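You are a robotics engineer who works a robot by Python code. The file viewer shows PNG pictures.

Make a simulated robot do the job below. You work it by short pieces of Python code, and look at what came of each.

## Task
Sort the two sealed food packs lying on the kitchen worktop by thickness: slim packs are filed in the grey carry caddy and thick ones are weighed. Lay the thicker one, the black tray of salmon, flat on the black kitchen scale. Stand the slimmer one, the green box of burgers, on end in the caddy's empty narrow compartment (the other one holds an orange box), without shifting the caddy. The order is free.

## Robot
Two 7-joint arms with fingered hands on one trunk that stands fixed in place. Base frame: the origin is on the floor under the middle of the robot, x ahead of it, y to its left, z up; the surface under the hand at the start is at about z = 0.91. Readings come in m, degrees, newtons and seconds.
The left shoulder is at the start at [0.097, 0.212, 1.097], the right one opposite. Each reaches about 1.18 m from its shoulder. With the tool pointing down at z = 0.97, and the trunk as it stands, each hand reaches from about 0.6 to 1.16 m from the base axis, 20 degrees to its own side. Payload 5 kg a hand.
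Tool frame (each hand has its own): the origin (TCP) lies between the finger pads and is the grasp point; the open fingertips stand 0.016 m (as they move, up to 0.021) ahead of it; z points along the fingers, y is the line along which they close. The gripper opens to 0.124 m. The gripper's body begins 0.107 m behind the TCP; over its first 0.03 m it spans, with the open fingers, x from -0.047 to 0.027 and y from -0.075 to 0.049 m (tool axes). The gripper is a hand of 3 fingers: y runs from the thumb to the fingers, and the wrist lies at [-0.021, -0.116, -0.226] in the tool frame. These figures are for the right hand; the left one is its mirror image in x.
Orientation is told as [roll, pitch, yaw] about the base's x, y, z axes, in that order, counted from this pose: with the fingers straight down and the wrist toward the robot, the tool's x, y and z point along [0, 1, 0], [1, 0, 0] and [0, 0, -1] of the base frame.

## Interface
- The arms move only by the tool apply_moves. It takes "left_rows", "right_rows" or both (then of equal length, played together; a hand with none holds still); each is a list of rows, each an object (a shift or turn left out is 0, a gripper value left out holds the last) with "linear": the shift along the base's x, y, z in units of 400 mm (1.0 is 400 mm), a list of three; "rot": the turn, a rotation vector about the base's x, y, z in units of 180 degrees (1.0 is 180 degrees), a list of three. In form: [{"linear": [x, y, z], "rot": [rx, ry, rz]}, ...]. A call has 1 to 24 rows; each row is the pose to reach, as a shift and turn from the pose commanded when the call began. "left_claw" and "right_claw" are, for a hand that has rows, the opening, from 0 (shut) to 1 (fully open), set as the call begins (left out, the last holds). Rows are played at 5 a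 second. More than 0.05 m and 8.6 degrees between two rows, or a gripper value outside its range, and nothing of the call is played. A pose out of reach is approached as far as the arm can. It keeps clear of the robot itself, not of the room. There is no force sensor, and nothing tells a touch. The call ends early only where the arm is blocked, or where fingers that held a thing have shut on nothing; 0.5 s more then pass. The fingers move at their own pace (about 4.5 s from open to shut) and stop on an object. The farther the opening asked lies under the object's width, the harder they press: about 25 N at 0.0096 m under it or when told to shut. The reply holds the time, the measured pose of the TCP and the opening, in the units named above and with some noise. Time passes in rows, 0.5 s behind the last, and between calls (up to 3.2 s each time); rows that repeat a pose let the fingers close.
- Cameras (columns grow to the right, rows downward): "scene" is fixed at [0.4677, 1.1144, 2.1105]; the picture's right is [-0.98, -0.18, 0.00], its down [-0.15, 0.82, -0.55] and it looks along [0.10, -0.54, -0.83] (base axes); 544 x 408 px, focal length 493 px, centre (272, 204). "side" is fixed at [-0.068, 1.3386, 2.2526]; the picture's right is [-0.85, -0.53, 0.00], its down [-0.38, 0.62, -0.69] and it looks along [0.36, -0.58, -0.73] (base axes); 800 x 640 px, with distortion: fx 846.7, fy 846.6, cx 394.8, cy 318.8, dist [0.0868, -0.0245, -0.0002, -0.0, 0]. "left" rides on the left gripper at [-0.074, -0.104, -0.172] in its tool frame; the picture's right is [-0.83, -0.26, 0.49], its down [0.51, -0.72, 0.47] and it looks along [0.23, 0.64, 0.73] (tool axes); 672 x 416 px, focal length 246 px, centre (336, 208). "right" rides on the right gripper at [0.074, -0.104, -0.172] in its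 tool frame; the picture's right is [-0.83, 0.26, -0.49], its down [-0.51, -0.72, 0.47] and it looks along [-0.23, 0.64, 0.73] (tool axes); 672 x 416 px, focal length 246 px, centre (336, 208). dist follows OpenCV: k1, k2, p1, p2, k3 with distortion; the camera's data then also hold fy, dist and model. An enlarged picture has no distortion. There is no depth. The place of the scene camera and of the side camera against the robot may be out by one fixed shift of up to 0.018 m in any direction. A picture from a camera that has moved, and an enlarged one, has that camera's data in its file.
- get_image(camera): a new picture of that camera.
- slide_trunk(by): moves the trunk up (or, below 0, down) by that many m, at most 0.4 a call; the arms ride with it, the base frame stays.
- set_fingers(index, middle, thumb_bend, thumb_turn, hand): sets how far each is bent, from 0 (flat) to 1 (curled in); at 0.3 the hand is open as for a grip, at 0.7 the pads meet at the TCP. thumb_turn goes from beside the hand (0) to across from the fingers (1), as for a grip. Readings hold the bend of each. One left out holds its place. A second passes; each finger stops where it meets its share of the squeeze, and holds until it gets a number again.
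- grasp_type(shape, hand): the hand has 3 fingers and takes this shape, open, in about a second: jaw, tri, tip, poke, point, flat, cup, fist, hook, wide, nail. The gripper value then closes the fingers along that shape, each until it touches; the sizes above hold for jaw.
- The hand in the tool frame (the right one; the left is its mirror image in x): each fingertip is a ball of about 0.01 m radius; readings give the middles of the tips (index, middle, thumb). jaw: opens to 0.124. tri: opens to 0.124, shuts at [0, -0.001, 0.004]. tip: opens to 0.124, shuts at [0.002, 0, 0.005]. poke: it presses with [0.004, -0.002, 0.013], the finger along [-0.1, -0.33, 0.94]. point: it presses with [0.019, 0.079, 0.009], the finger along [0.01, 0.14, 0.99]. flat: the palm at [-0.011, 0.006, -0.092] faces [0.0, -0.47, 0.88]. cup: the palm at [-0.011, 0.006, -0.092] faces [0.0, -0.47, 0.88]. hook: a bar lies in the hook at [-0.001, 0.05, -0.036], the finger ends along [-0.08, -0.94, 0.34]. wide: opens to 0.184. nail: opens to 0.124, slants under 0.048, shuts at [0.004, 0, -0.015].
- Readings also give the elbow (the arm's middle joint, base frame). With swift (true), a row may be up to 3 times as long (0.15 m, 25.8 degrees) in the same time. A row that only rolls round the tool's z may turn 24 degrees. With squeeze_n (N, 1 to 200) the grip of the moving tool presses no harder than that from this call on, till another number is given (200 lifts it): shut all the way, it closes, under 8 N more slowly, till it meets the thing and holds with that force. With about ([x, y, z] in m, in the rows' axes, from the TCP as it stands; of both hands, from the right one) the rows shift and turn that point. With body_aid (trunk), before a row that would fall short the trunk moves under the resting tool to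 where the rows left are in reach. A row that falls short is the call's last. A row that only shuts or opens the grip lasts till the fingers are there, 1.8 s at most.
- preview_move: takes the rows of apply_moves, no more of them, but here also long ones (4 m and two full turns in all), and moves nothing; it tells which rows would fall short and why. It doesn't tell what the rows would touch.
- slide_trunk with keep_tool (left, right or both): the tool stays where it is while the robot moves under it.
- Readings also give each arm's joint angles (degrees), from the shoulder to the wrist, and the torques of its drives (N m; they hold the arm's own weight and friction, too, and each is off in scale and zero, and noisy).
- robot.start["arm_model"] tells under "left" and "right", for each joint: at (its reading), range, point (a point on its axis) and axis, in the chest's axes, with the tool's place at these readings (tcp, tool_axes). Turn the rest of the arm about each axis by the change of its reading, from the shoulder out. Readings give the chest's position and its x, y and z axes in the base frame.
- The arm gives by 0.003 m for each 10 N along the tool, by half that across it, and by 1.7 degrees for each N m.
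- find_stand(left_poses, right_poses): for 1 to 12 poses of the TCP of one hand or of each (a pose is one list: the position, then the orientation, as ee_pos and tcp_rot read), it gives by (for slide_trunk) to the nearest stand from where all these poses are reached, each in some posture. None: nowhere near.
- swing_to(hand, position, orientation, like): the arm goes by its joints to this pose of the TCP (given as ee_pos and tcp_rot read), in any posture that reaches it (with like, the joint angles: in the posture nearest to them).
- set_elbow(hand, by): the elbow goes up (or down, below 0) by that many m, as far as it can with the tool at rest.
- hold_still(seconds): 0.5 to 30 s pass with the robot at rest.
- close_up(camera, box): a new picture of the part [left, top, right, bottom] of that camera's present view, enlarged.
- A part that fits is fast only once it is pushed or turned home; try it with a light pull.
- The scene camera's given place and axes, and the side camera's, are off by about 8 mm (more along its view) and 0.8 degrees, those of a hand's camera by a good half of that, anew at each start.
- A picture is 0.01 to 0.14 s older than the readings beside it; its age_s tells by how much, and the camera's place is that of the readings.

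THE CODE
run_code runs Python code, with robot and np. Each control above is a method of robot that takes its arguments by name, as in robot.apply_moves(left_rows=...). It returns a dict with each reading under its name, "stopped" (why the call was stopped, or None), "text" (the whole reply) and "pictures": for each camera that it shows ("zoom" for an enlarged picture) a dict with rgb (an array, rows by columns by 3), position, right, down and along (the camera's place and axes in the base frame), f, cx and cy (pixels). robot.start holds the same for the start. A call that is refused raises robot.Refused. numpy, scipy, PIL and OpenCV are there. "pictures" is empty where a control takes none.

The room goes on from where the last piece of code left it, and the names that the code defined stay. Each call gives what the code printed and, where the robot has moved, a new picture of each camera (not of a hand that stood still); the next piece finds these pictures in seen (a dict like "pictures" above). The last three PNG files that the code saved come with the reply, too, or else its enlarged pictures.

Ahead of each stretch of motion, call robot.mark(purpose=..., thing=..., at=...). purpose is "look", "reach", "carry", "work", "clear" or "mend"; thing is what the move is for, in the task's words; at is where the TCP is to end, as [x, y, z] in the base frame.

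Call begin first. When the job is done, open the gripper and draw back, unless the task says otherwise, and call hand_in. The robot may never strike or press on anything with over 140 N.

Request:
begin()

```text
The code runs in /workdir/runs/start0.
time_s: 0.0
left_ee_pos: [0.4945, 0.4539, 1.1886]
left_tcp_rot: [0.0, 0.0, 0.1]
left_opening: 0.1234
left_shape: jaw
left_bend: [0.3, 0.3, 0.3, 0.97]
left_fingertips: [[-0.0087, 0.0709, 0.004], [0.0155, 0.071, 0.0052], [-0.0009, -0.0723, 0.0015]]
left_joint angles: [39.9, 90.1, 44.2, 123.7, 96.5, -99.5, 34.3]
left_joint torques: [12.01, 33.72, 12.27, -3.2, -0.6, 1.09, -0.1]
left_elbow: [0.1183, 0.6921, 1.1228]
right_ee_pos: [0.8307, -0.0485, 1.1436]
right_tcp_rot: [0.0, 0.0, 0.1]
right_opening: 0.1237
right_shape: jaw
right_bend: [0.3, 0.3, 0.3, 0.97]
right_fingertips: [[0.009, 0.0713, 0.0035], [-0.0152, 0.0724, 0.0054], [0.0002, -0.072, 0.0015]]
right_joint angles: [134.6, 29.6, -68.7, 92.1, -114.0, 96.8, -123.6]
right_joint torques: [44.23, -1.04, 15.05, -1.57, -0.85, -0.8, 0.38]
right_elbow: [0.523, -0.4193, 1.1758]
trunk travel left (down, up): [-0.286, 0.278]
chest position: [0.0803, 0.0001, 1.1089]
chest axes: [[0.8126, 0.0003, -0.5828], [-0.0004, 1.0, 0.0], [0.5828, 0.0002, 0.8126]]
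at 0 s; pictures: scene, right, left, side
```

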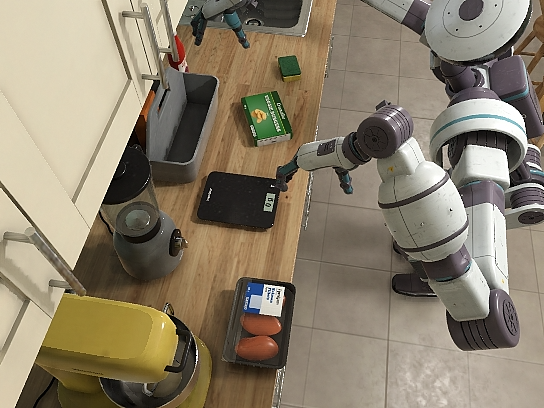

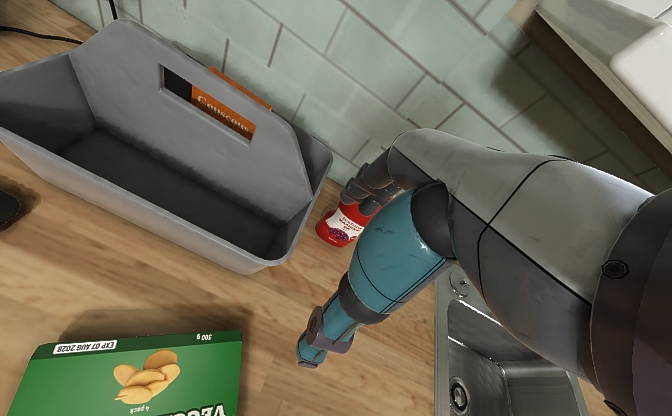

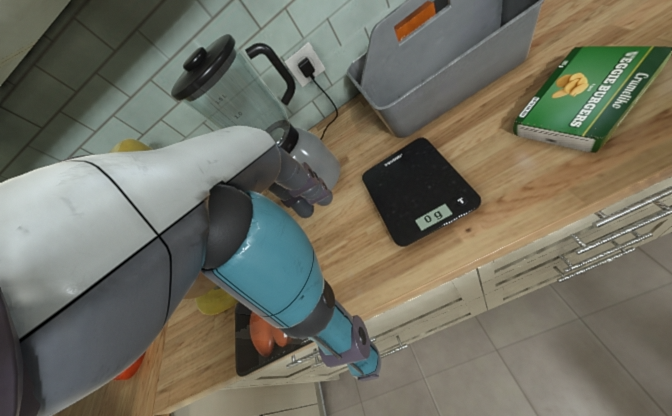

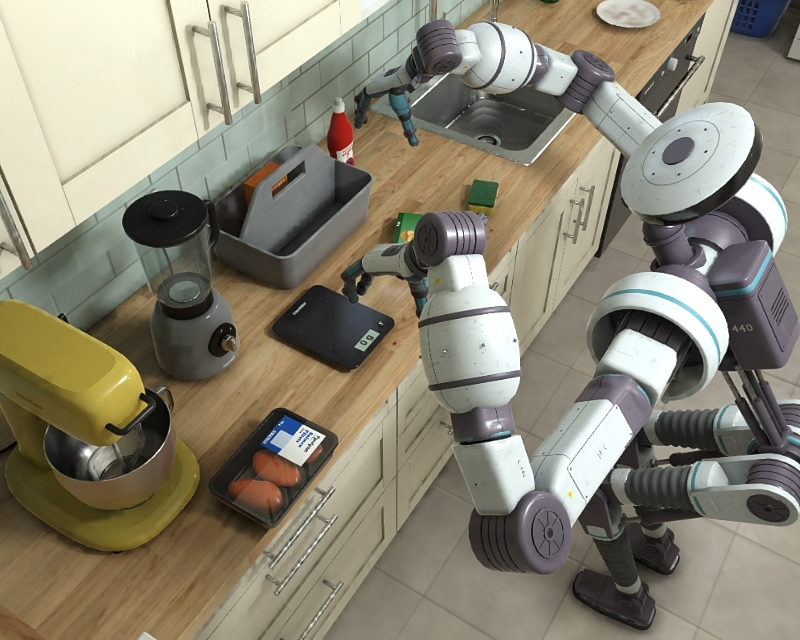

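```python
import numpy as np, json
from PIL import Image
S=robot.start
print(S.keys())
print(json.dumps(S['arm_model'],default=lambda o: np.array(o).tolist()))
for k,p in S['pictures'].items():
    print(k,{a:(b if a!='rgb' else b.shape) for a,b in p.items()})
    Image.fromarray(p['rgb']).save(f'start_{k}.png')
```

```text
dict_keys(['stopped', 'text', 'time_s', 'left_ee_pos', 'left_tcp_rot', 'left_opening', 'left_shape', 'left_bend', 'left_fingertips', 'left_joint angles', 'left_joint torques', 'left_elbow', 'right_ee_pos', 'right_tcp_rot', 'right_opening', 'right_shape', 'right_bend', 'right_fingertips', 'right_joint angles', 'right_joint torques', 'right_elbow', 'trunk travel left (down, up)', 'chest position', 'chest axes', 'pictures', 'arm_model'])
{"left": {"at": [39.89, 90.1, 44.22, 123.68, 96.48, -99.48, 34.3], "range": [[-66.0, 170.0], [-23.0, 147.0], [-147.0, 147.0], [2.0, 144.0], [-164.0, 164.0], [-115.0, 115.0], [-172.0, 172.0]], "point": [[0.02, 0.1279, 0.0], [0.02, 0.2117, 0.0], [0.0198, 0.3552, 0.0002], [0.0231, 0.6901, 0.0364], [0.0373, 0.6414, 0.1731], [0.0631, 0.4746, 0.4214], [0.1156, 0.4746, 0.405]], "axis": [[0.0, -1.0, 0.0], [0.7672, 0.0, 0.6414], [0.0012, -1.0, -0.0014], [0.9947, 0.0013, -0.1025], [-0.086, 0.5557, -0.8269], [-0.1678, -0.8262, -0.5378], [-0.9545, -0.0003, 0.2983]], "slides": [false, false, false, false, false, false, false], "tcp": [0.2886, 0.4533, 0.3056], "tool_axes": [[-0.0004, 1.0, -0.0002], [0.8126, 0.0004, 0.5828], [0.5828, 0.0, -0.8126]]}, "right": {"at": [134.63, 29.63, -68.72, 92.11, -114.01, 96.81, -123.55], "range": [[-66.0, 170.0], [-23.0, 147.0], [-147.0, 147.0], [2.0, 144.0], [-164.0, 164.0], [-115.0, 115.0], [-172.0, 172.0]], "point": [[0.02, -0.128, 0.0], [0.02, -0.2117, 0.0], [0.1088, -0.2827, 0.0876], [0.3185, -0.4192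, 0.313], [0.3479, -0.3189, 0.4147], [0.363, -0.0704, 0.5826], [0.4155, -0.0704, 0.5662]], "axis": [[0.0, -1.0, 0.0], [0.7025, 0.0, -0.7116], [0.6186, -0.4945, 0.6106], [-0.7823, -0.3154, 0.5371], [0.0502, 0.8276, 0.5591], [-0.2488, 0.5525, -0.7955], [0.9545, 0.0003, -0.2983]], "slides": [false, false, false, false, false, false, false], "tcp": [0.5885, -0.049, 0.4668], "tool_axes": [[-0.0004, 1.0, -0.0001], [0.8126, 0.0004, 0.5828], [0.5828, 0.0001, -0.8126]]}}
scene {'position': array([0.4677, 1.1144, 2.1105]), 'right': array([-0.9831, -0.1833,  0.    ]), 'down': array([-0.1529,  0.8204, -0.551 ]), 'along': array([ 0.101 , -0.5416, -0.8345]), 'f': 493.3, 'cx': 272.0, 'cy': 204.0, 'age_s': 0.022, 'rgb': (408, 544, 3)}
right {'position': array([0.7276, 0.0259, 1.3168]), 'right': array([ 0.263 , -0.8299,  0.4921]), 'down': array([-0.7214, -0.5079, -0.4708]), 'along': array([ 0.6406, -0.2311, -0.7322]), 'f': 246.0, 'cx': 336.0, 'cy': 208.0, 'age_s': 0.031, 'rgb': (416, 672, 3)}
left {'position': array([0.3894, 0.3804, 1.3606]), 'right': array([-0.2609, -0.8299, -0.4931]), 'down': array([-0.7221,  0.5068, -0.4709]), 'along': array([ 0.6407,  0.2332, -0.7315]), 'f': 246.0, 'cx': 336.0, 'cy': 208.0, 'age_s': 0.023, 'rgb': (416, 672, 3)}
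side {'position': array([-0.068 ,  1.3386,  2.2526]), 'right': array([-0.8499, -0.527 ,  0.    ]), 'down': array([-0.3829,  0.6174, -0.6872]), 'along': array([ 0.3621, -0.584 , -0.7265]), 'f': 846.7, 'cx': 394.8, 'cy': 318.8, 'fy': 846.6, 'dist': array([ 0.0868, -0.0245, -0.0002, -0.    ,  0.    ]), 'model': 'radial', 'age_s': 0.032, 'rgb': (640, 800, 3)}
at 0 s; pictures: start_right.png, start_left.png, start_side.png
```

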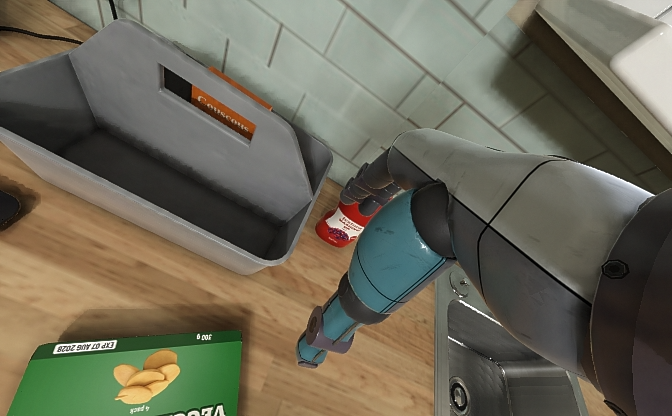

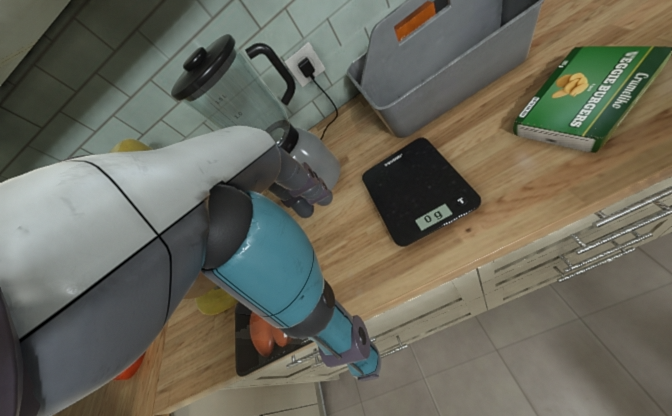

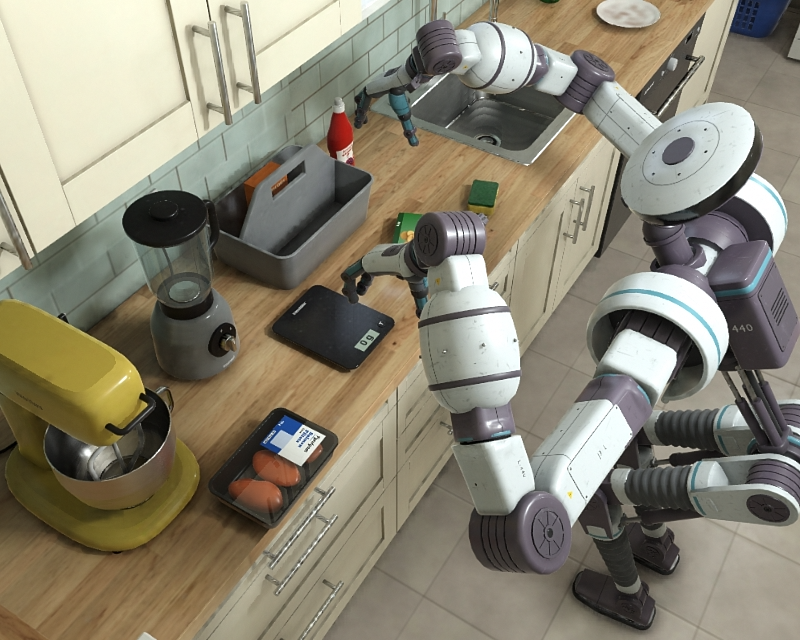

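```python
Z={}
def zoom(name,cam,box):
    r=robot.close_up(camera=cam,box=box)
    p=r['pictures']['zoom']; Z[name]=p
    Image.fromarray(p['rgb']).save(f'{name}.png')
    print(name,{a:(np.round(b,4) if a not in('rgb','model') else getattr(b,'shape',b)) for a,b in p.items()})
    return p
zoom('tray_scene','scene',[205,265,315,380])
zoom('tray_side','side',[195,395,355,540])
zoom('box_scene','scene',[225,80,310,160])
```

```text
tray_scene {'position': array([0.4677, 1.1144, 2.1105]), 'right': array([-0.9831, -0.1833,  0.    ]), 'down': array([-0.1529,  0.8204, -0.551 ]), 'along': array([ 0.101 , -0.5416, -0.8345]), 'f': np.float64(1750.3), 'cx': np.float64(314.6), 'cy': np.float64(-216.4), 'age_s': np.float64(0.022), 'rgb': (408, 544, 3)}
tray_side {'position': array([-0.068 ,  1.3386,  2.2526]), 'right': array([-0.8499, -0.527 ,  0.    ]), 'down': array([-0.3829,  0.6174, -0.6872]), 'along': array([ 0.3621, -0.584 , -0.7265]), 'f': np.float64(3759.4), 'cx': np.float64(928.9), 'cy': np.float64(-336.7), 'age_s': np.float64(0.032), 'rgb': (640, 800, 3)}
box_scene {'position': array([0.4677, 1.1144, 2.1105]), 'right': array([-0.9831, -0.1833,  0.    ]), 'down': array([-0.1529,  0.8204, -0.551 ]), 'along': array([ 0.101 , -0.5416, -0.8345]), 'f': np.float64(2516.0), 'cx': np.float64(294.9), 'cy': np.float64(632.4), 'age_s': np.float64(0.022), 'rgb': (408, 544, 3)}
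at 0 s; pictures: tray_scene.png, tray_side.png, box_scene.png
```

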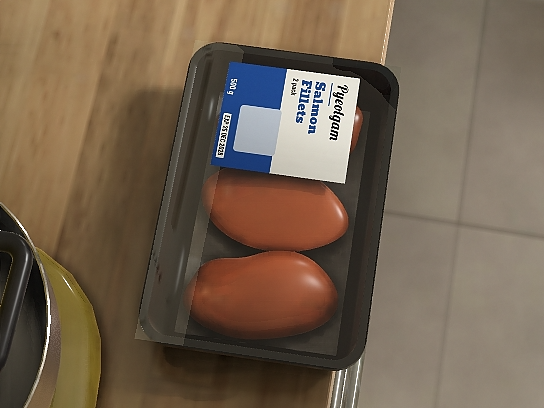

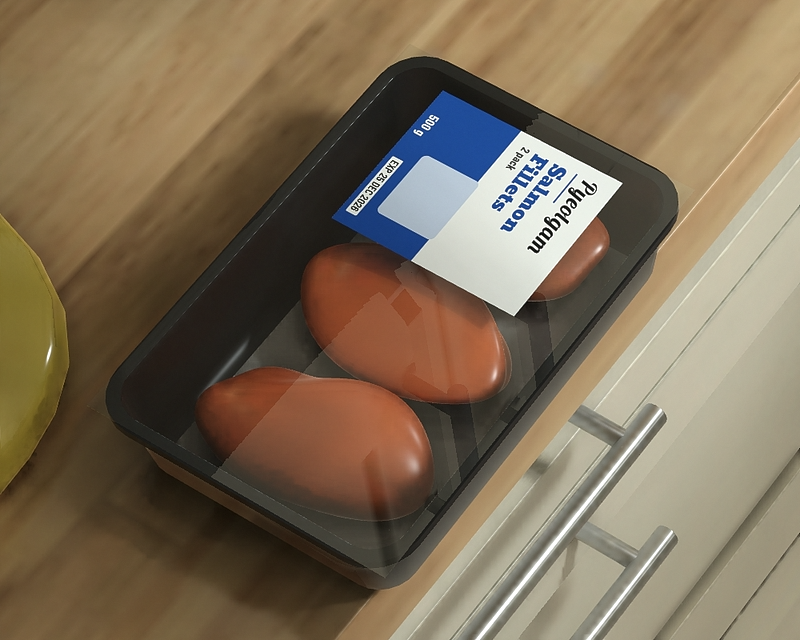

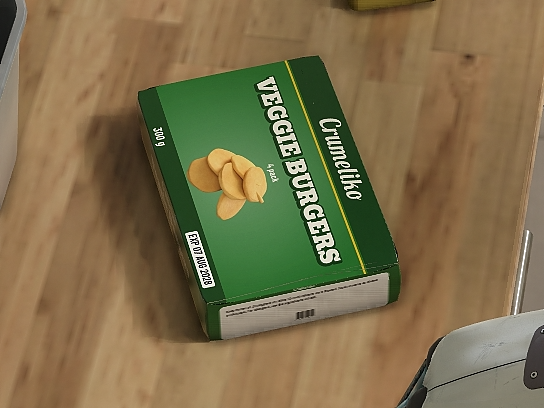

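```python
zoom('caddy_scene','scene',[115,50,245,200])
zoom('caddy_side','side',[200,130,385,300])
zoom('box_left','left',[500,30,672,165])
```

```text
caddy_scene {'position': array([0.4677, 1.1144, 2.1105]), 'right': array([-0.9831, -0.1833,  0.    ]), 'down': array([-0.1529,  0.8204, -0.551 ]), 'along': array([ 0.101 , -0.5416, -0.8345]), 'f': np.float64(1341.9), 'cx': np.float64(522.2), 'cy': np.float64(418.9), 'age_s': np.float64(0.022), 'rgb': (408, 544, 3)}
caddy_side {'position': array([-0.068 ,  1.3386,  2.2526]), 'right': array([-0.8499, -0.527 ,  0.    ]), 'down': array([-0.3829,  0.6174, -0.6872]), 'along': array([ 0.3621, -0.584 , -0.7265]), 'f': np.float64(3200.6), 'cx': np.float64(784.9), 'cy': np.float64(710.5), 'age_s': np.float64(0.032), 'rgb': (640, 800, 3)}
box_left {'position': array([0.3894, 0.3804, 1.3606]), 'right': array([-0.2609, -0.8299, -0.4931]), 'down': array([-0.7221,  0.5068, -0.4709]), 'along': array([ 0.6407,  0.2332, -0.7315]), 'f': np.float64(758.2), 'cx': np.float64(-363.4), 'cy': np.float64(548.5), 'age_s': np.float64(0.023), 'rgb': (416, 672, 3)}
at 0 s; pictures: caddy_scene.png, caddy_side.png, box_left.png
```

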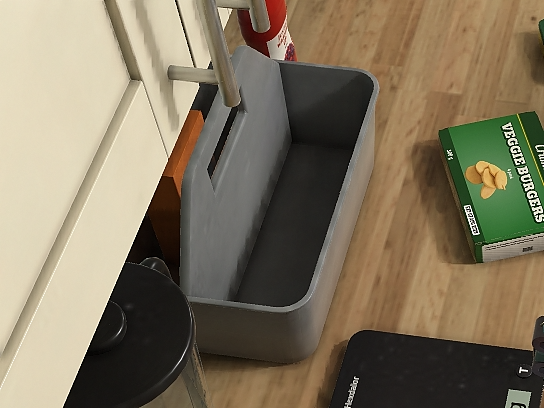

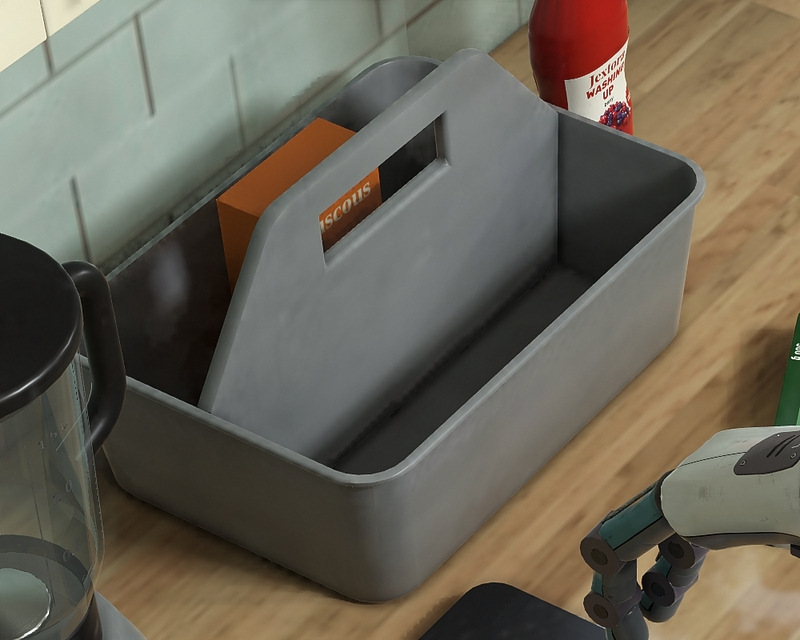

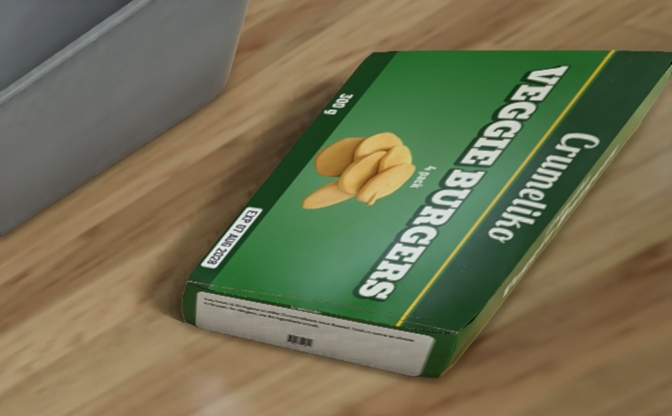

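```python
zoom('caddy_right','right',[0,0,350,290])
zoom('box_right','right',[0,290,260,416])
zoom('caddy_left','left',[335,0,555,260])
```

```text
caddy_right {'position': array([0.7276, 0.0259, 1.3168]), 'right': array([ 0.263 , -0.8299,  0.4921]), 'down': array([-0.7214, -0.5079, -0.4708]), 'along': array([ 0.6406, -0.2311, -0.7322]), 'f': np.float64(352.9), 'cx': np.float64(482.0), 'cy': np.float64(298.4), 'age_s': np.float64(0.031), 'rgb': (416, 672, 3)}
box_right {'position': array([0.7276, 0.0259, 1.3168]), 'right': array([ 0.263 , -0.8299,  0.4921]), 'down': array([-0.7214, -0.5079, -0.4708]), 'along': array([ 0.6406, -0.2311, -0.7322]), 'f': np.float64(635.9), 'cx': np.float64(868.4), 'cy': np.float64(-121.6), 'age_s': np.float64(0.031), 'rgb': (416, 672, 3)}
caddy_left {'position': array([0.3894, 0.3804, 1.3606]), 'right': array([-0.2609, -0.8299, -0.4931]), 'down': array([-0.7221,  0.5068, -0.4709]), 'along': array([ 0.6407,  0.2332, -0.7315]), 'f': np.float64(393.7), 'cx': np.float64(161.6), 'cy': np.float64(332.8), 'age_s': np.float64(0.023), 'rgb': (416, 672, 3)}
at 0 s; pictures: caddy_right.png, box_right.png, caddy_left.png
```

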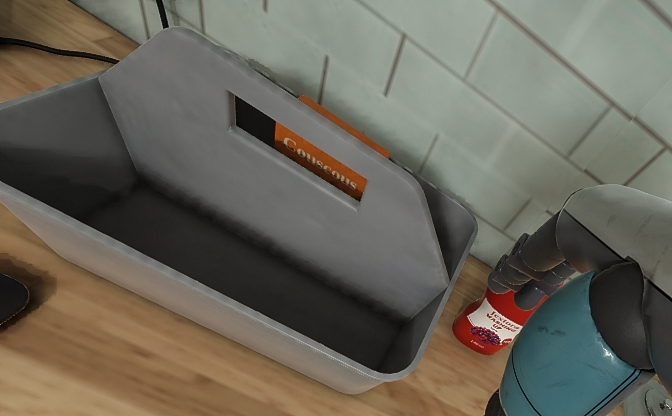

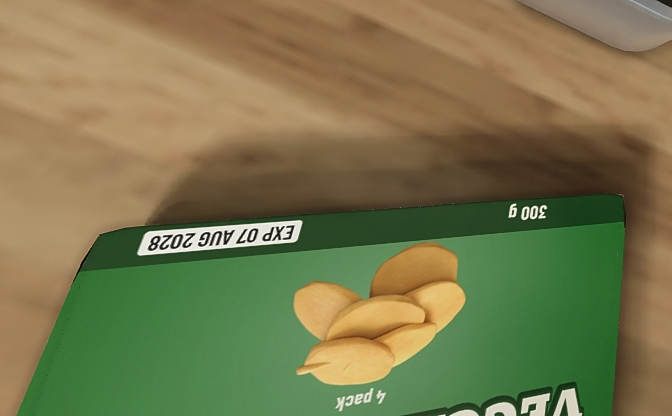

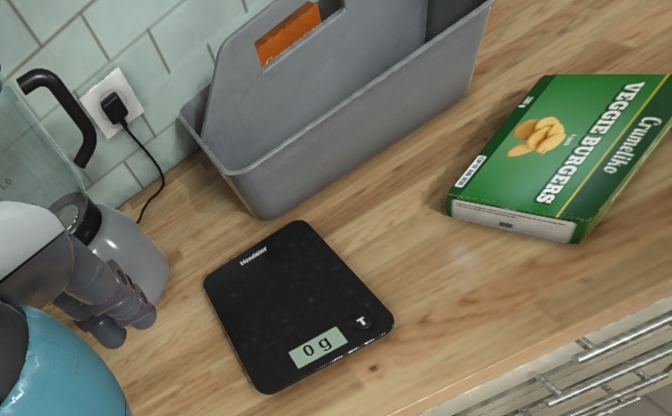

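```python
import cv2
from scipy.spatial.transform import Rotation as Rot
np.set_printoptions(precision=4,suppress=True,linewidth=160)
def ray(p,u,v):
    fy=p.get('fy',p['f'])
    x=(u-p['cx'])/p['f']; y=(v-p['cy'])/fy
    if 'dist' in p:
        q=cv2.undistortPoints(np.array([[[x,y]]],float),np.eye(3),np.array(p['dist'],float))[0,0]; x,y=q
    d=p['right']*x+p['down']*y+p['along']
    return np.array(p['position']),d/np.linalg.norm(d)
def onz(p,u,v,z):
    o,d=ray(p,u,v); return o+d*(z-o[2])/d[2]
def proj(p,X):
    X=np.array(X,float)-p['position']
    z=X@p['along']; x=X@p['right']/z; y=X@p['down']/z
    if 'dist' in p:
        k1,k2,p1,p2,k3=p['dist']; r2=x*x+y*y; s=1+k1*r2+k2*r2*r2+k3*r2**3
        x,y=x*s+2*p1*x*y+p2*(r2+2*x*x), y*s+p1*(r2+2*y*y)+2*p2*x*y
    return np.stack([p['cx']+p['f']*x,p['cy']+p.get('fy',p['f'])*y],-1)
def tri(obs):
    A=np.zeros((3,3));b=np.zeros(3);rs=[]
    for p,u,v in obs:
        o,d=ray(p,u,v);M=np.eye(3)-np.outer(d,d);A+=M;b+=M@o;rs.append((o,M))
    X=np.linalg.solve(A,b)
    return X,[round(float(np.linalg.norm(M@(X-o))),4) for o,M in rs]
P=S['pictures']
print('box top corners')
print(tri([(Z['box_scene'],138,91),(Z['box_left'],372,52),(Z['box_right'],624,194)]))
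print(tri([(Z['box_scene'],206,305),(Z['box_left'],187,281),(Z['box_right'],99,232)]))
print(tri([(Z['box_scene'],399,264),(Z['box_left'],460,334)]))
print(tri([(Z['box_scene'],320,55),(Z['box_left'],675,52)]))
print('bottom')
print(tri([(Z['box_scene'],210,341),(Z['box_left'],184,322)]))
print(tri([(Z['box_scene'],397,302),(Z['box_left'],440,378)]))
print('tray label corners')
for a,b in [((229,62),(444,91)),((361,79),(622,183)),((345,184),(515,316)),((212,165),(332,217))]:
    print(tri([(Z['tray_scene'],*a),(Z['tray_side'],*b)]))
zoom('scale_scene','scene',[190,160,290,240])
zoom('scale_side','side',[265,275,405,380])
zoom('scale_left','left',[350,130,490,255])
```

```text
box top corners
(array([ 0.7829, -0.0283,  0.9517]), [0.001, 0.0032, 0.0031])
(array([0.7062, 0.1374, 0.949 ]), [0.0015, 0.0023, 0.0038])
(array([0.5949, 0.0833, 0.9474]), [0.0012, 0.0012])
(array([ 0.6755, -0.0878,  0.9457]), [0.0011, 0.0011])
bottom
(array([0.703 , 0.1375, 0.9161]), [0.0001, 0.0001])
(array([0.5949, 0.0837, 0.9135]), [0.0006, 0.0006])
tray label corners
(array([0.6258, 0.6116, 0.948 ]), [0.0039, 0.0039])
(array([0.5304, 0.6114, 0.9531]), [0.0058, 0.0058])
(array([0.5279, 0.6908, 0.956 ]), [0.0055, 0.0055])
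(array([0.6199, 0.6943, 0.9594]), [0.0044, 0.0044])
scale_scene {'position': array([0.4677, 1.1144, 2.1105]), 'right': array([-0.9831, -0.1833,  0.    ]), 'down': array([-0.1529,  0.8204, -0.551 ]), 'along': array([ 0.101 , -0.5416, -0.8345]), 'f': np.float64(2516.0), 'cx': np.float64(435.2), 'cy': np.float64(224.4), 'age_s': np.float64(0.022), 'rgb': (408, 544, 3)}
scale_side {'position': array([-0.068 ,  1.3386,  2.2526]), 'right': array([-0.8499, -0.527 ,  0.    ]), 'down': array([-0.3829,  0.6174, -0.6872]), 'along': array([ 0.3621, -0.584 , -0.7265]), 'f': np.float64(4847.4), 'cx': np.float64(741.7), 'cy': np.float64(270.1), 'age_s': np.float64(0.032), 'rgb': (640, 800, 3)}
scale_left {'position': array([0.3894, 0.3804, 1.3606]), 'right': array([-0.2609, -0.8299, -0.4931]), 'down': array([-0.7221,  0.5068, -0.4709]), 'along': array([ 0.6407,  0.2332, -0.7315]), 'f': np.float64(818.8), 'cx': np.float64(56.4), 'cy': np.float64(259.6), 'age_s': np.float64(0.023), 'rgb': (416, 672, 3)}
at 0 s; pictures: scale_scene.png, scale_side.png, scale_left.png
```

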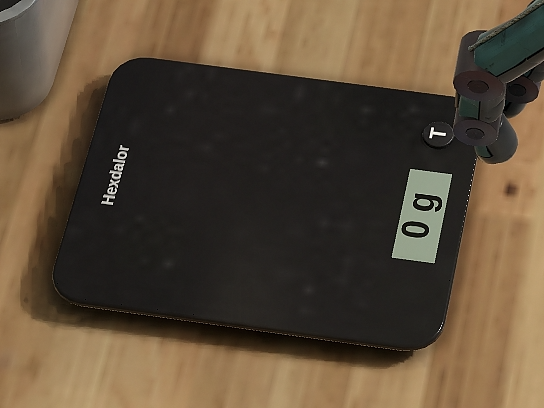

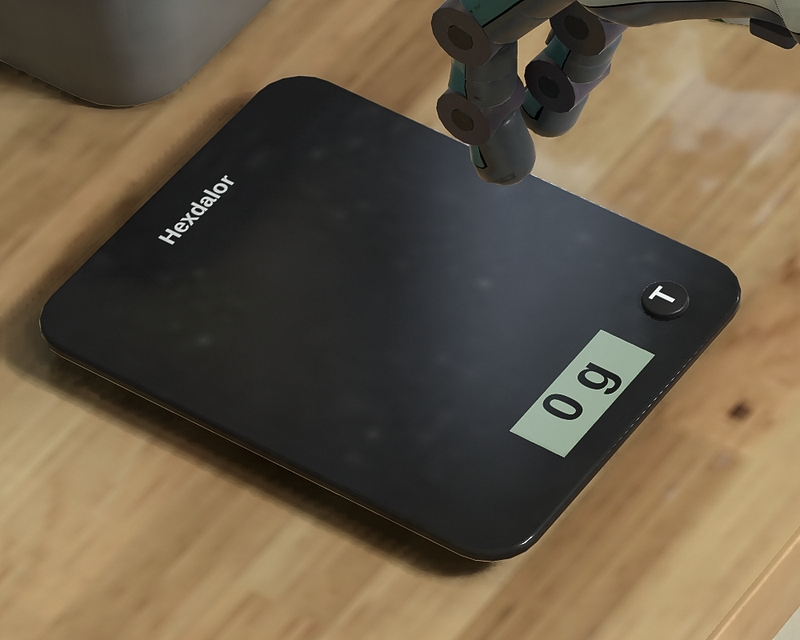

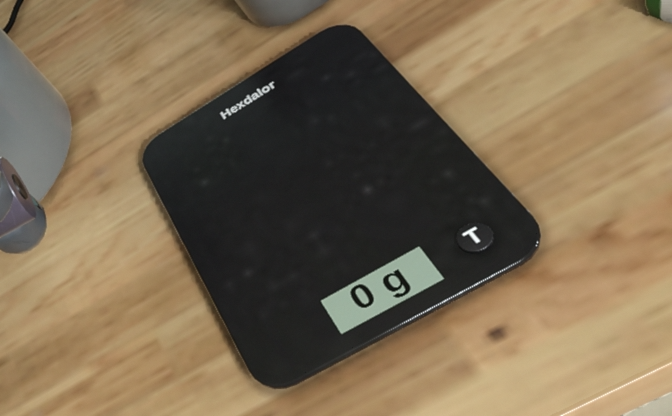

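```python
R0=np.array([[0,1,0],[1,0,0],[0,0,-1]],float).T
def Rtool(rpy): return Rot.from_euler('xyz',rpy,degrees=True).as_matrix()@R0
def tips(r,h):
    return np.array(r[h+'_ee_pos'])+np.array(r[h+'_fingertips'])@Rtool(r[h+'_tcp_rot']).T
def draw(p,pts,name,col=(255,0,0),lines=None,scale=1):
    im=np.ascontiguousarray(p['rgb']).copy()
    if scale!=1: im=cv2.resize(im,None,fx=scale,fy=scale,interpolation=cv2.INTER_CUBIC)
    for X in pts:
        u=proj(p,X)*scale; cv2.circle(im,(int(round(u[0])),int(round(u[1]))),3,col,1)
    for a,b in (lines or []):
        u=proj(p,a)*scale;v=proj(p,b)*scale;cv2.line(im,tuple(int(round(x)) for x in u),tuple(int(round(x)) for x in v),(255,255,0),1,cv2.LINE_AA)
    Image.fromarray(im).save(name+'.png')
zoom('rh_side','side',[340,60,450,160]); draw(Z['rh_side'],tips(S,'right'),'rh_side')
zoom('rh_scene','scene',[180,0,270,68]); draw(Z['rh_scene'],tips(S,'right'),'rh_scene')
zoom('lh_scene','scene',[265,135,365,210]); draw(Z['lh_scene'],tips(S,'left'),'lh_scene')
print(tips(S,'left'),tips(S,'right'))
print(proj(Z['scale_side'],tips(S,'left')))
for k,h in(('rh_side','right'),('rh_scene','right'),('lh_scene','left')): print(k,proj(Z[k],tips(S,h)))
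```

```text
rh_side {'position': array([-0.068 ,  1.3386,  2.2526]), 'right': array([-0.8499, -0.527 ,  0.    ]), 'down': array([-0.3829,  0.6174, -0.6872]), 'along': array([ 0.3621, -0.584 , -0.7265]), 'f': np.float64(5498.4), 'cx': np.float64(398.6), 'cy': np.float64(1667.6), 'age_s': np.float64(0.032), 'rgb': (640, 800, 3)}
rh_scene {'position': array([0.4677, 1.1144, 2.1105]), 'right': array([-0.9831, -0.1833,  0.    ]), 'down': array([-0.1529,  0.8204, -0.551 ]), 'along': array([ 0.101 , -0.5416, -0.8345]), 'f': np.float64(2960.0), 'cx': np.float64(554.0), 'cy': np.float64(1224.0), 'age_s': np.float64(0.022), 'rgb': (408, 544, 3)}
lh_scene {'position': array([0.4677, 1.1144, 2.1105]), 'right': array([-0.9831, -0.1833,  0.    ]), 'down': array([-0.1529,  0.8204, -0.551 ]), 'along': array([ 0.101 , -0.5416, -0.8345]), 'f': np.float64(2683.7), 'cx': np.float64(38.1), 'cy': np.float64(375.4), 'age_s': np.float64(0.022), 'rgb': (408, 544, 3)}
[[0.5654 0.4453 1.1846]
 [0.5655 0.4695 1.1834]
 [0.4222 0.4529 1.1871]] [[ 0.902  -0.0394  1.1401]
 [ 0.9031 -0.0636  1.1382]
 [ 0.7587 -0.0484  1.1421]]
[[527.1517  79.2631]
 [484.2766 128.0108]
 [907.2189 262.3976]]
rh_side [[123.718  386.4717]
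 [158.6438 357.7016]
 [479.9516 491.7991]]
rh_scene [[122.6609 266.5213]
 [133.5035 238.3945]
 [406.8663 286.1818]]
lh_scene [[100.3998 249.5723]
 [ 90.4218 296.809 ]
 [434.3232 311.0303]]
at 0 s; pictures: rh_side.png, rh_scene.png, lh_scene.png
```

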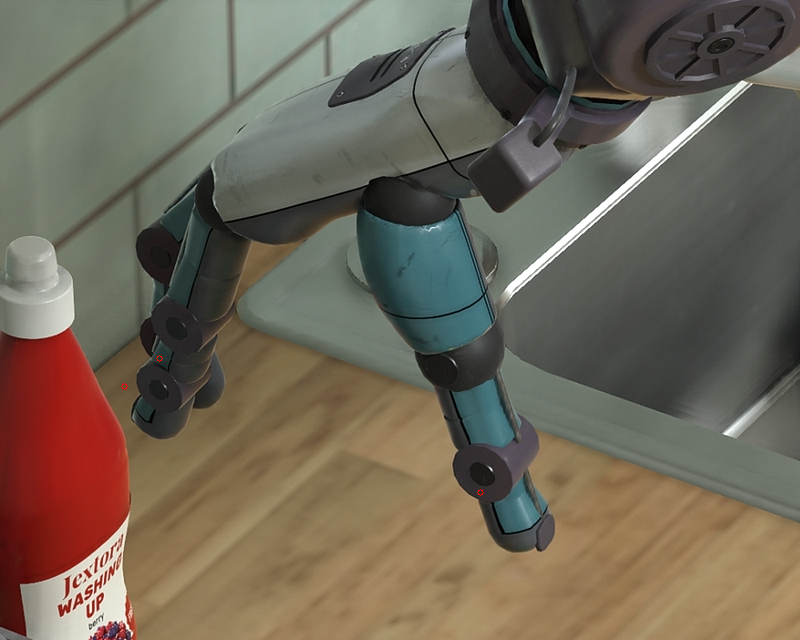

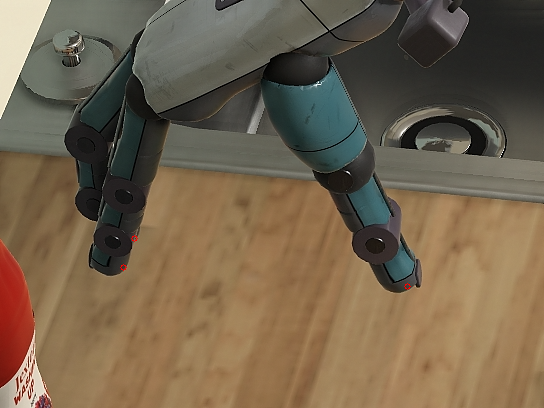

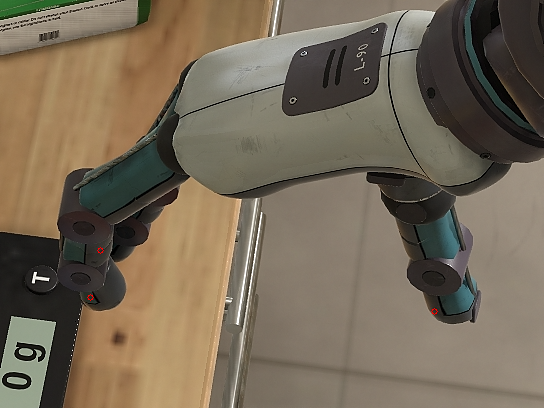

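```python
from scipy.optimize import least_squares
CAM={k:k.split('_')[-1] for k in Z}
# each pic: (pic, cam, tool pose or None)
PIC={k:(Z[k],CAM[k],(np.array(S[CAM[k]+'_ee_pos']),Rtool(S[CAM[k]+'_tcp_rot'])) if CAM[k] in('left','right') else None) for k in Z}
for k in P: PIC['s_'+k]=(P[k],k,None)
known=[]
tr,tl=tips(S,'right'),tips(S,'left')
known+= [('rh_side',160,412,tr[0]),('rh_side',198,383,tr[1]),('rh_side',518,526,tr[2]),('rh_scene',109,257,tr[0]),('rh_scene',398,274,tr[2]),
 ('lh_scene',104,290,tl[1]),('lh_scene',452,304,tl[2]),('scale_side',552,111,tl[0]),('scale_side',503,158,tl[1])]
F={
'b1':[('box_scene',138,91),('box_left',372,52),('box_right',624,194)],
'b2':[('box_scene',206,305),('box_left',187,281),('box_right',99,232)],
'b3':[('box_scene',399,264),('box_left',460,334)],
'by1':[('box_scene',285,61),('box_left',613,51)],
'by2':[('box_scene',365,273),('box_left',399,325)],
'b2b':[('box_scene',210,341),('box_left',184,322)],
'b3b':[('box_scene',397,302),('box_left',440,378)],
'bexp':[('box_scene',200.5,260),('box_left',232,238),('box_right',220,238)],
'b300':[('box_scene',159,136),('box_left',338,104),('box_right',528,212)],
'l1':[('tray_scene',229,62),('tray_side',444,91)],
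'l2':[('tray_scene',361,79),('tray_side',622,183)],
'l3':[('tray_scene',345,184),('tray_side',515,316)],
'l4':[('tray_scene',212,165),('tray_side',332,217)],
'd1':[('scale_scene',409,169),('scale_side',602,330),('scale_left',420,247)],
'd2':[('scale_scene',451,173),('scale_side',655,354),('scale_left',444,278)],
'd3':[('scale_scene',435,263),('scale_side',564,457),('scale_left',341,334)],
'd4':[('scale_scene',392,258),('scale_side',510,431),('scale_left',320,300)],
'T':[('scale_scene',438,133),('scale_side',664,297),('scale_left',474,236)],
'knot':[('scale_scene',511,189),('scale_side',740,410),('scale_left',497,333)],
'hex':[('scale_scene',116,175),('scale_side',197,210),('scale_left',247,100)],
'slot_bl':[('caddy_side',325,265),('caddy_right',230,128),('caddy_left',262,69),('caddy_scene',213,189)],
'slot_br':[('caddy_side',447,162),('caddy_right',358,207)],
'div_r':[('caddy_side',558,110),('caddy_right',447,287),('caddy_scene',279,63)],
'div_l':[('caddy_side',212,413),('caddy_right',99,77),('caddy_left',203,137)],
}
def corr(p,c):
    q=dict(p); B=np.stack([p['right'],p['down'],p['along']],1)
    Bn=B@Rot.from_rotvec(c[3:]).as_matrix()
    q['position']=p['position']+B@c[:3]; q['right'],q['down'],q['along']=Bn.T
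    return q
cams=['scene','side','left','right']
def BA(F,known,verbose=True):
    names=list(F)
    X0=np.array([tri([(PIC[k][0],u,v) for k,u,v in F[n]])[0] for n in names])
    def res(x,det=False):
        C={c:x[6*i:6*i+6] for i,c in enumerate(cams)}; X=x[24:].reshape(-1,3); r=[];D=[]
        Q={k:corr(PIC[k][0],C[PIC[k][1]]) for k in PIC}
        for n,Xi in zip(names,X):
            for k,u,v in F[n]:
                e=(proj(Q[k],Xi)-[u,v]); s=2.0 if not n.startswith(('slot','div')) else 4
                r+=list(e/s);D.append((n,k,e))
        for k,u,v,Xi in known:
            e=(proj(Q[k],Xi)-[u,v]); r+=list(e/4);D.append(('known',k,e))
        for c in cams:
            s=(0.010,0.8) if c in('scene','side') else (0.003,0.35)
            r+=list(C[c][:3]/s[0])+list(C[c][3:]/np.radians(s[1]))
        return (D if det else np.array(r))
    sol=least_squares(res,np.r_[np.zeros(24),X0.ravel()],loss='soft_l1')
    C={c:sol.x[6*i:6*i+6] for i,c in enumerate(cams)}
    XX=dict(zip(names,sol.x[24:].reshape(-1,3)))
    if verbose:
        for c in cams: print(c,C[c][:3],np.degrees(C[c][3:]))
        for n in names: print(n,XX[n])
        for n,k,e in res(sol.x,True):
            if np.linalg.norm(e)>3.5: print('big',n,k,e)
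    return C,XX
C,XX=BA(F,known)
Q={k:corr(PIC[k][0],C[PIC[k][1]]) for k in PIC}
```

```text
scene [-0.0095 -0.0054  0.0076] [-0.3776  0.2021  0.9149]
side [-0.0013 -0.0053  0.0089] [ 0.2148 -0.1967 -0.7354]
left [-0.0003  0.0003  0.0045] [-0.1467 -0.0385  0.1898]
right [-0.0001  0.0025 -0.0014] [-0.1337 -0.0835 -0.0994]
b1 [ 0.7819 -0.028   0.9452]
b2 [0.7051 0.1394 0.9448]
b3 [0.5951 0.0878 0.9435]
by1 [ 0.6932 -0.0709  0.9442]
by2 [0.6144 0.0992 0.9444]
b2b [0.7035 0.1409 0.9125]
b3b [0.5956 0.0872 0.9084]
bexp [0.7148 0.1058 0.9455]
b300 [0.7601 0.0091 0.9456]
l1 [0.6313 0.6133 0.9574]
l2 [0.5368 0.6137 0.9625]
l3 [0.5356 0.69   0.9607]
l4 [0.6273 0.6931 0.9632]
d1 [0.635  0.3176 0.9276]
d2 [0.6111 0.3177 0.9288]
d3 [0.6102 0.3789 0.9298]
d4 [0.6343 0.3789 0.9295]
T [0.623  0.2931 0.9308]
knot [0.5777 0.3112 0.9116]
hex [0.7984 0.3498 0.9289]
slot_bl [0.9666 0.2081 1.0582]
slot_br [0.966  0.0883 1.0578]
div_r [ 0.9644 -0.0249  1.0281]
div_l [0.9653 0.3206 1.0254]
big div_l caddy_left [1.1848 3.6531]
big known rh_scene [3.7042 0.1482]
big known lh_scene [-2.7608 -4.8502]
at 0 s; pictures: none, as the robot has not moved
```

```python
def ortho(p,z,xr,yr,res=0.0005,grid=0.02):
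    xs=np.arange(xr[1],xr[0],-res); ys=np.arange(yr[1],yr[0],-res)
    Yg,Xg=np.meshgrid(ys,xs)
    uv=proj(p,np.stack([Xg,Yg,np.full_like(Xg,z)],-1)).astype(np.float32)
    im=cv2.remap(np.ascontiguousarray(p['rgb']),uv[...,0],uv[...,1],cv2.INTER_CUBIC)
    ov=im.copy()
    for x in np.arange(np.ceil(xr[0]/grid)*grid,xr[1],grid):
        r=int(round((xr[1]-x)/res)); cv2.line(ov,(0,r),(im.shape[1],r),(0,255,255),1)
    for y in np.arange(np.ceil(yr[0]/grid)*grid,yr[1],grid):
        c=int(round((yr[1]-y)/res)); cv2.line(ov,(c,0),(c,im.shape[0]),(0,255,255),1)
    im=cv2.addWeighted(im,0.75,ov,0.25,0)
    for x in np.arange(np.ceil(xr[0]/grid)*grid,xr[1],grid):
        r=int(round((xr[1]-x)/res)); cv2.putText(im,f'{x:.2f}',(0,r-2),0,0.35,(255,255,0),1)
    for y in np.arange(np.ceil(yr[0]/grid)*grid,yr[1],grid):
        c=int(round((yr[1]-y)/res)); cv2.putText(im,f'{y:.2f}',(c+1,10),0,0.35,(255,255,0),1)
    return im
a=ortho(Q['tray_scene'],0.961,(0.48,0.70),(0.57,0.85)); b=ortho(Q['tray_side'],0.961,(0.48,0.70),(0.57,0.85))
a2=ortho(Q['tray_scene'],0.91,(0.48,0.70),(0.57,0.85)); b2=ortho(Q['tray_side'],0.91,(0.48,0.70),(0.57,0.85))
Image.fromarray(np.vstack([np.hstack([a,b]),np.hstack([a2,b2])])).save('o1.png')
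a=ortho(Q['scale_scene'],0.929,(0.58,0.84),(0.24,0.46)); b=ortho(Q['scale_side'],0.929,(0.58,0.84),(0.24,0.46));c=ortho(Q['scale_left'],0.929,(0.58,0.84),(0.24,0.46))
Image.fromarray(np.hstack([a,b,c])).save('o2.png')
a=ortho(Q['s_scene'],0.91,(0.4,1.2),(-0.4,1.0),res=0.001,grid=0.05)
Image.fromarray(a).save('o3.png')
```

```text
at 0 s; pictures: o1.png, o2.png, o3.png
```

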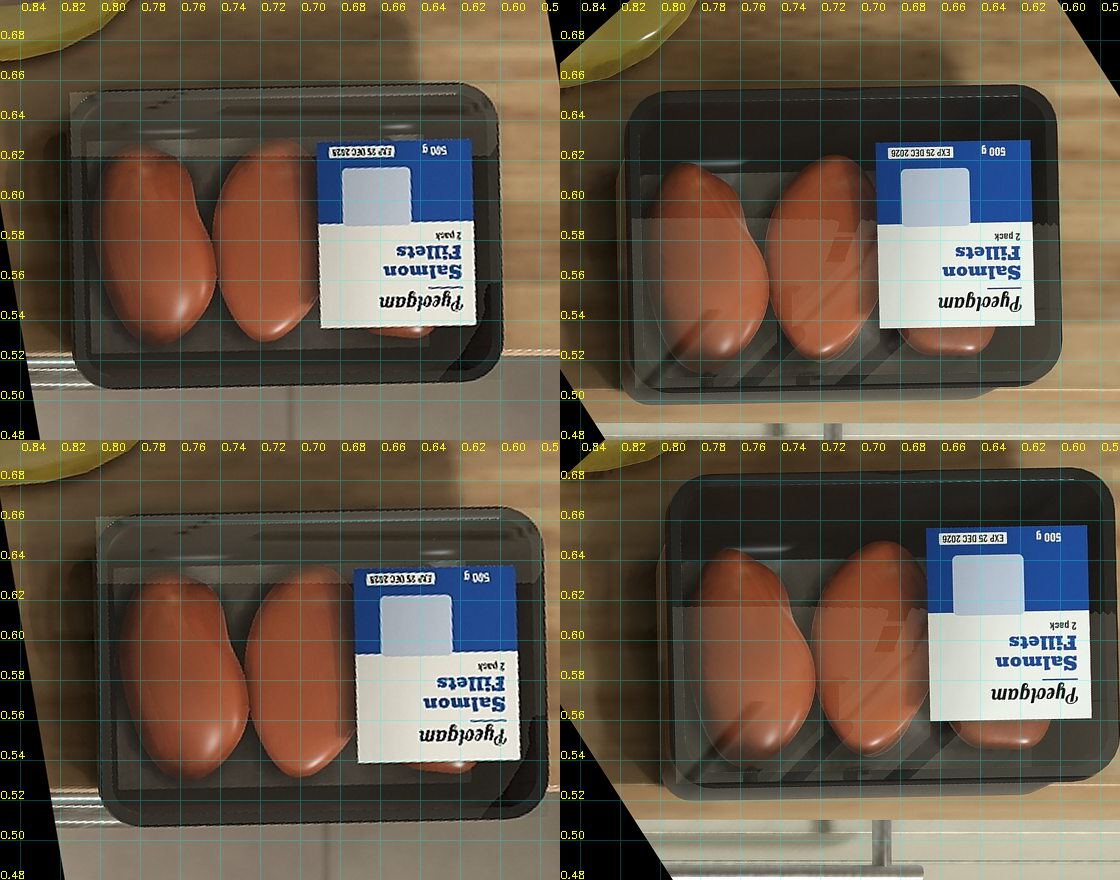

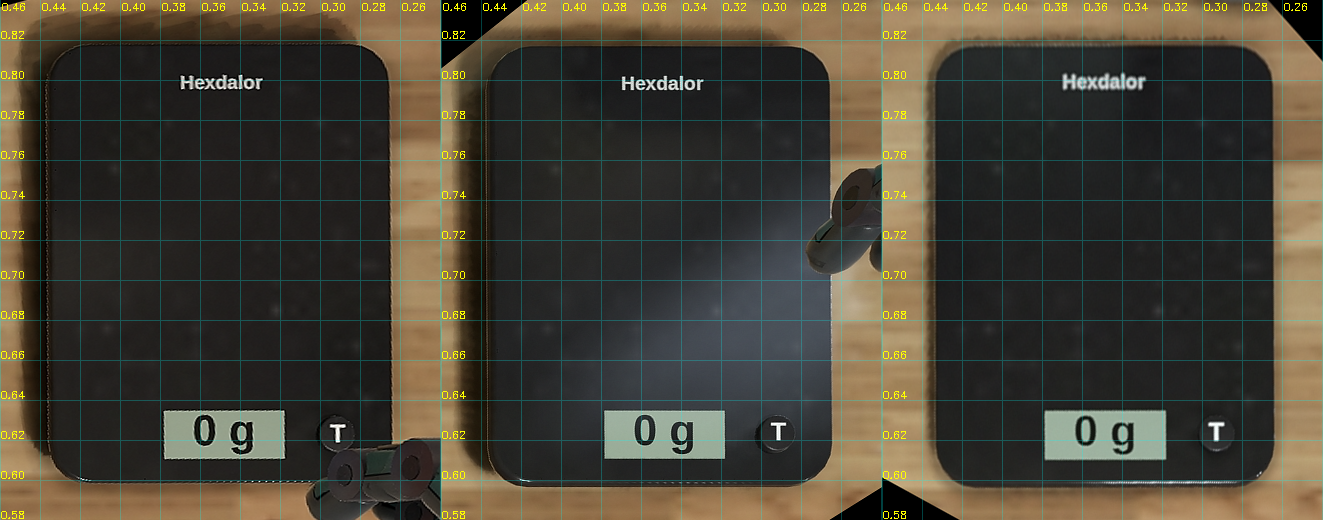

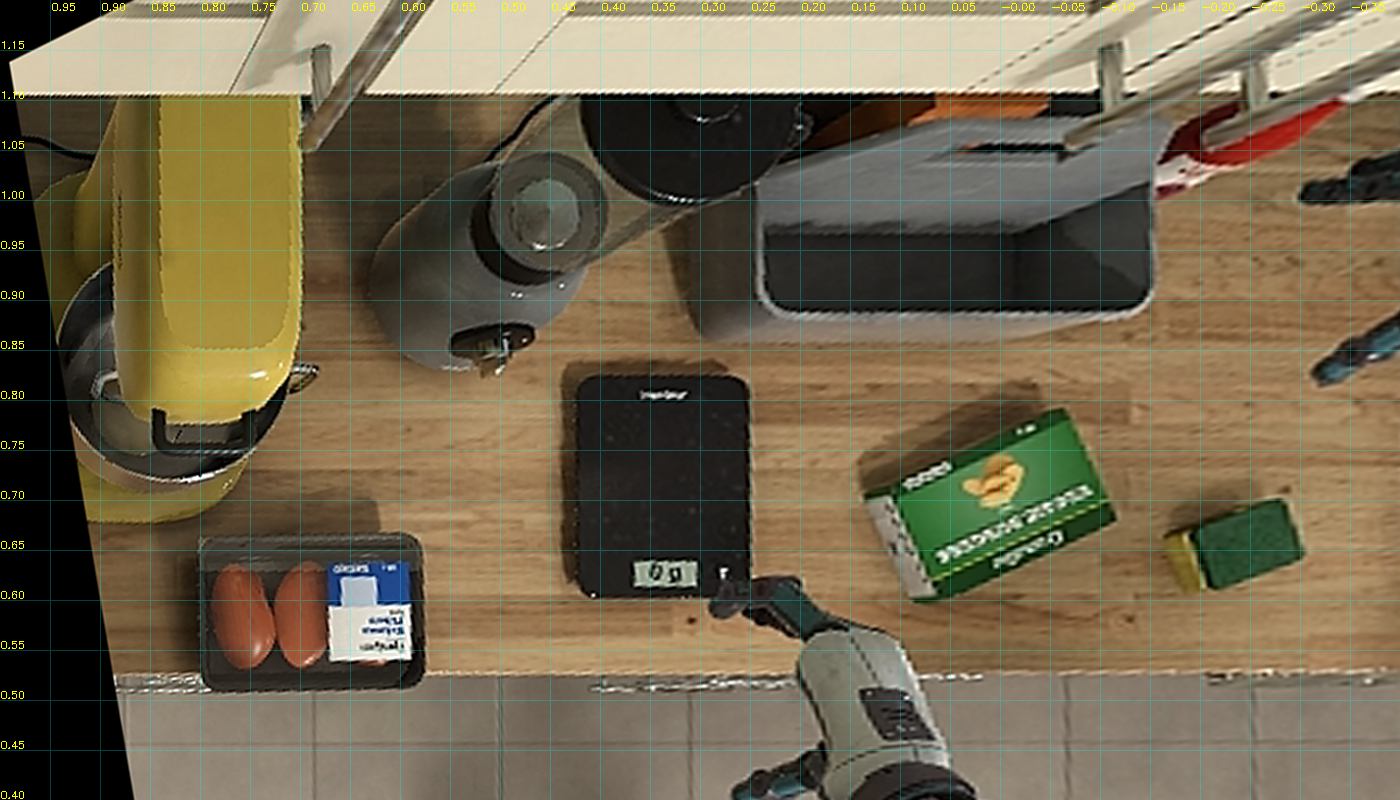

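```python
pr=np.array(S['right_ee_pos']);Rr=Rtool(S['right_tcp_rot'])
def onplane(p,u,v,p0,n):
    o,d=ray(p,u,v); return o+d*((np.array(p0)-o)@n)/(d@n)
for n,a,b in [('iPIP',(177,327),(124,195)),('iDIP',(159,388),(115,242)),('tMCP',(441,370),(342,179)),('tIP',(481,473),(374,245)),('mPIP',(158,255),(86,143)),('itip',(160,412),(109,257)),('ttip',(518,526),(398,274))]:
    X,e=tri([(Q['rh_side'],*a),(Q['rh_scene'],*b)]); print(n,Rr.T@(X-pr),e, Rr.T@(onplane(Q['rh_scene'],*b,pr+Rr[:,0]*0.015,Rr[:,0])-pr))
def planeview(p,o,eu,ev,ur,vr,res=0.0003,grid=0.01):
    us=np.arange(ur[0],ur[1],res);vs=np.arange(vr[0],vr[1],res);U,V=np.meshgrid(us,vs)
    uv=proj(p,np.array(o)+U[...,None]*eu+V[...,None]*ev).astype(np.float32)
    im=cv2.remap(np.ascontiguousarray(p['rgb']),uv[...,0],uv[...,1],cv2.INTER_CUBIC);ov=im.copy()
    gu=np.arange(np.ceil(ur[0]/grid)*grid,ur[1],grid);gv=np.arange(np.ceil(vr[0]/grid)*grid,vr[1],grid)
    for u in gu: c=int(round((u-ur[0])/res));cv2.line(ov,(c,0),(c,im.shape[0]),(0,255,255),1)
    for v in gv: r=int(round((v-vr[0])/res));cv2.line(ov,(0,r),(im.shape[1],r),(0,255,255),1)
    im=cv2.addWeighted(im,0.8,ov,0.2,0)
    for u in gu: cv2.putText(im,f'{u*100:.0f}',(int(round((u-ur[0])/res))+1,10),0,0.35,(255,255,0),1)
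    for v in gv: cv2.putText(im,f'{v*100:.0f}',(0,int(round((v-vr[0])/res))-2),0,0.35,(255,255,0),1)
    return im
Image.fromarray(planeview(Q['rh_scene'],pr+Rr[:,0]*0.008,Rr[:,1],Rr[:,2],(-0.12,0.12),(-0.13,0.03))).save('o1.png')
a=ortho(Q['caddy_scene'],1.027,(0.82,1.1),(-0.06,0.36),res=0.0007); b=ortho(Q['caddy_side'],1.027,(0.82,1.1),(-0.06,0.36),res=0.0007)
c=ortho(Q['s_right'],1.027,(0.82,1.1),(-0.06,0.36),res=0.0007); d=ortho(Q['caddy_left'],1.027,(0.82,1.1),(-0.06,0.36),res=0.0007)
Image.fromarray(np.vstack([np.hstack([a,b]),np.hstack([c,d])])).save('o2.png')
print('handle ends',tri([(Q['s_scene'],165,88),(Q['s_side'],227,123)]),tri([(Q['s_scene'],81,292),(Q['s_side'],27,267)]))
print('door corner',tri([(Q['s_scene'],153,86),(Q['s_side'],198,138)]))
print('blender knob',tri([(Q['s_left'],195,56),(Q['s_side'],164,207)]))
print('mixer front',tri([(Q['s_scene'],188,335),(Q['s_side'],154,400)]))
```

```text
iPIP [ 0.0178  0.0574 -0.0418] [0.0, 0.0] [ 0.015   0.0584 -0.0395]
iDIP [ 0.0189  0.0652 -0.0146] [0.0003, 0.0003] [ 0.015   0.0667 -0.0109]
tMCP [ 0.0178 -0.051  -0.0635] [0.0005, 0.0005] [ 0.015  -0.0504 -0.0619]
tIP [ 0.0094 -0.0623 -0.0211] [0.0, 0.0] [ 0.015  -0.0637 -0.0257]
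mPIP [-0.0063  0.0813 -0.05  ] [0.0003, 0.0003] [ 0.015   0.0733 -0.0671]
itip [0.0057 0.0743 0.006 ] [0.0004, 0.0004] [ 0.015   0.071  -0.0014]
ttip [-0.0027 -0.0705  0.0046] [0.0001, 0.0001] [ 0.015  -0.0747 -0.01  ]
handle ends (array([0.7814, 0.4935, 1.4816]), [0.0006, 0.0006]) (array([0.7848, 0.8892, 1.4775]), [0.0003, 0.0003])
door corner (array([0.7897, 0.5361, 1.497 ]), [0.02, 0.02])
blender knob (array([0.9132, 0.5479, 1.2905]), [0.0007, 0.0007])
mixer front (array([0.6866, 0.8399, 1.2067]), [0.0033, 0.0033])
at 0 s; pictures: o1.png, o2.png
```

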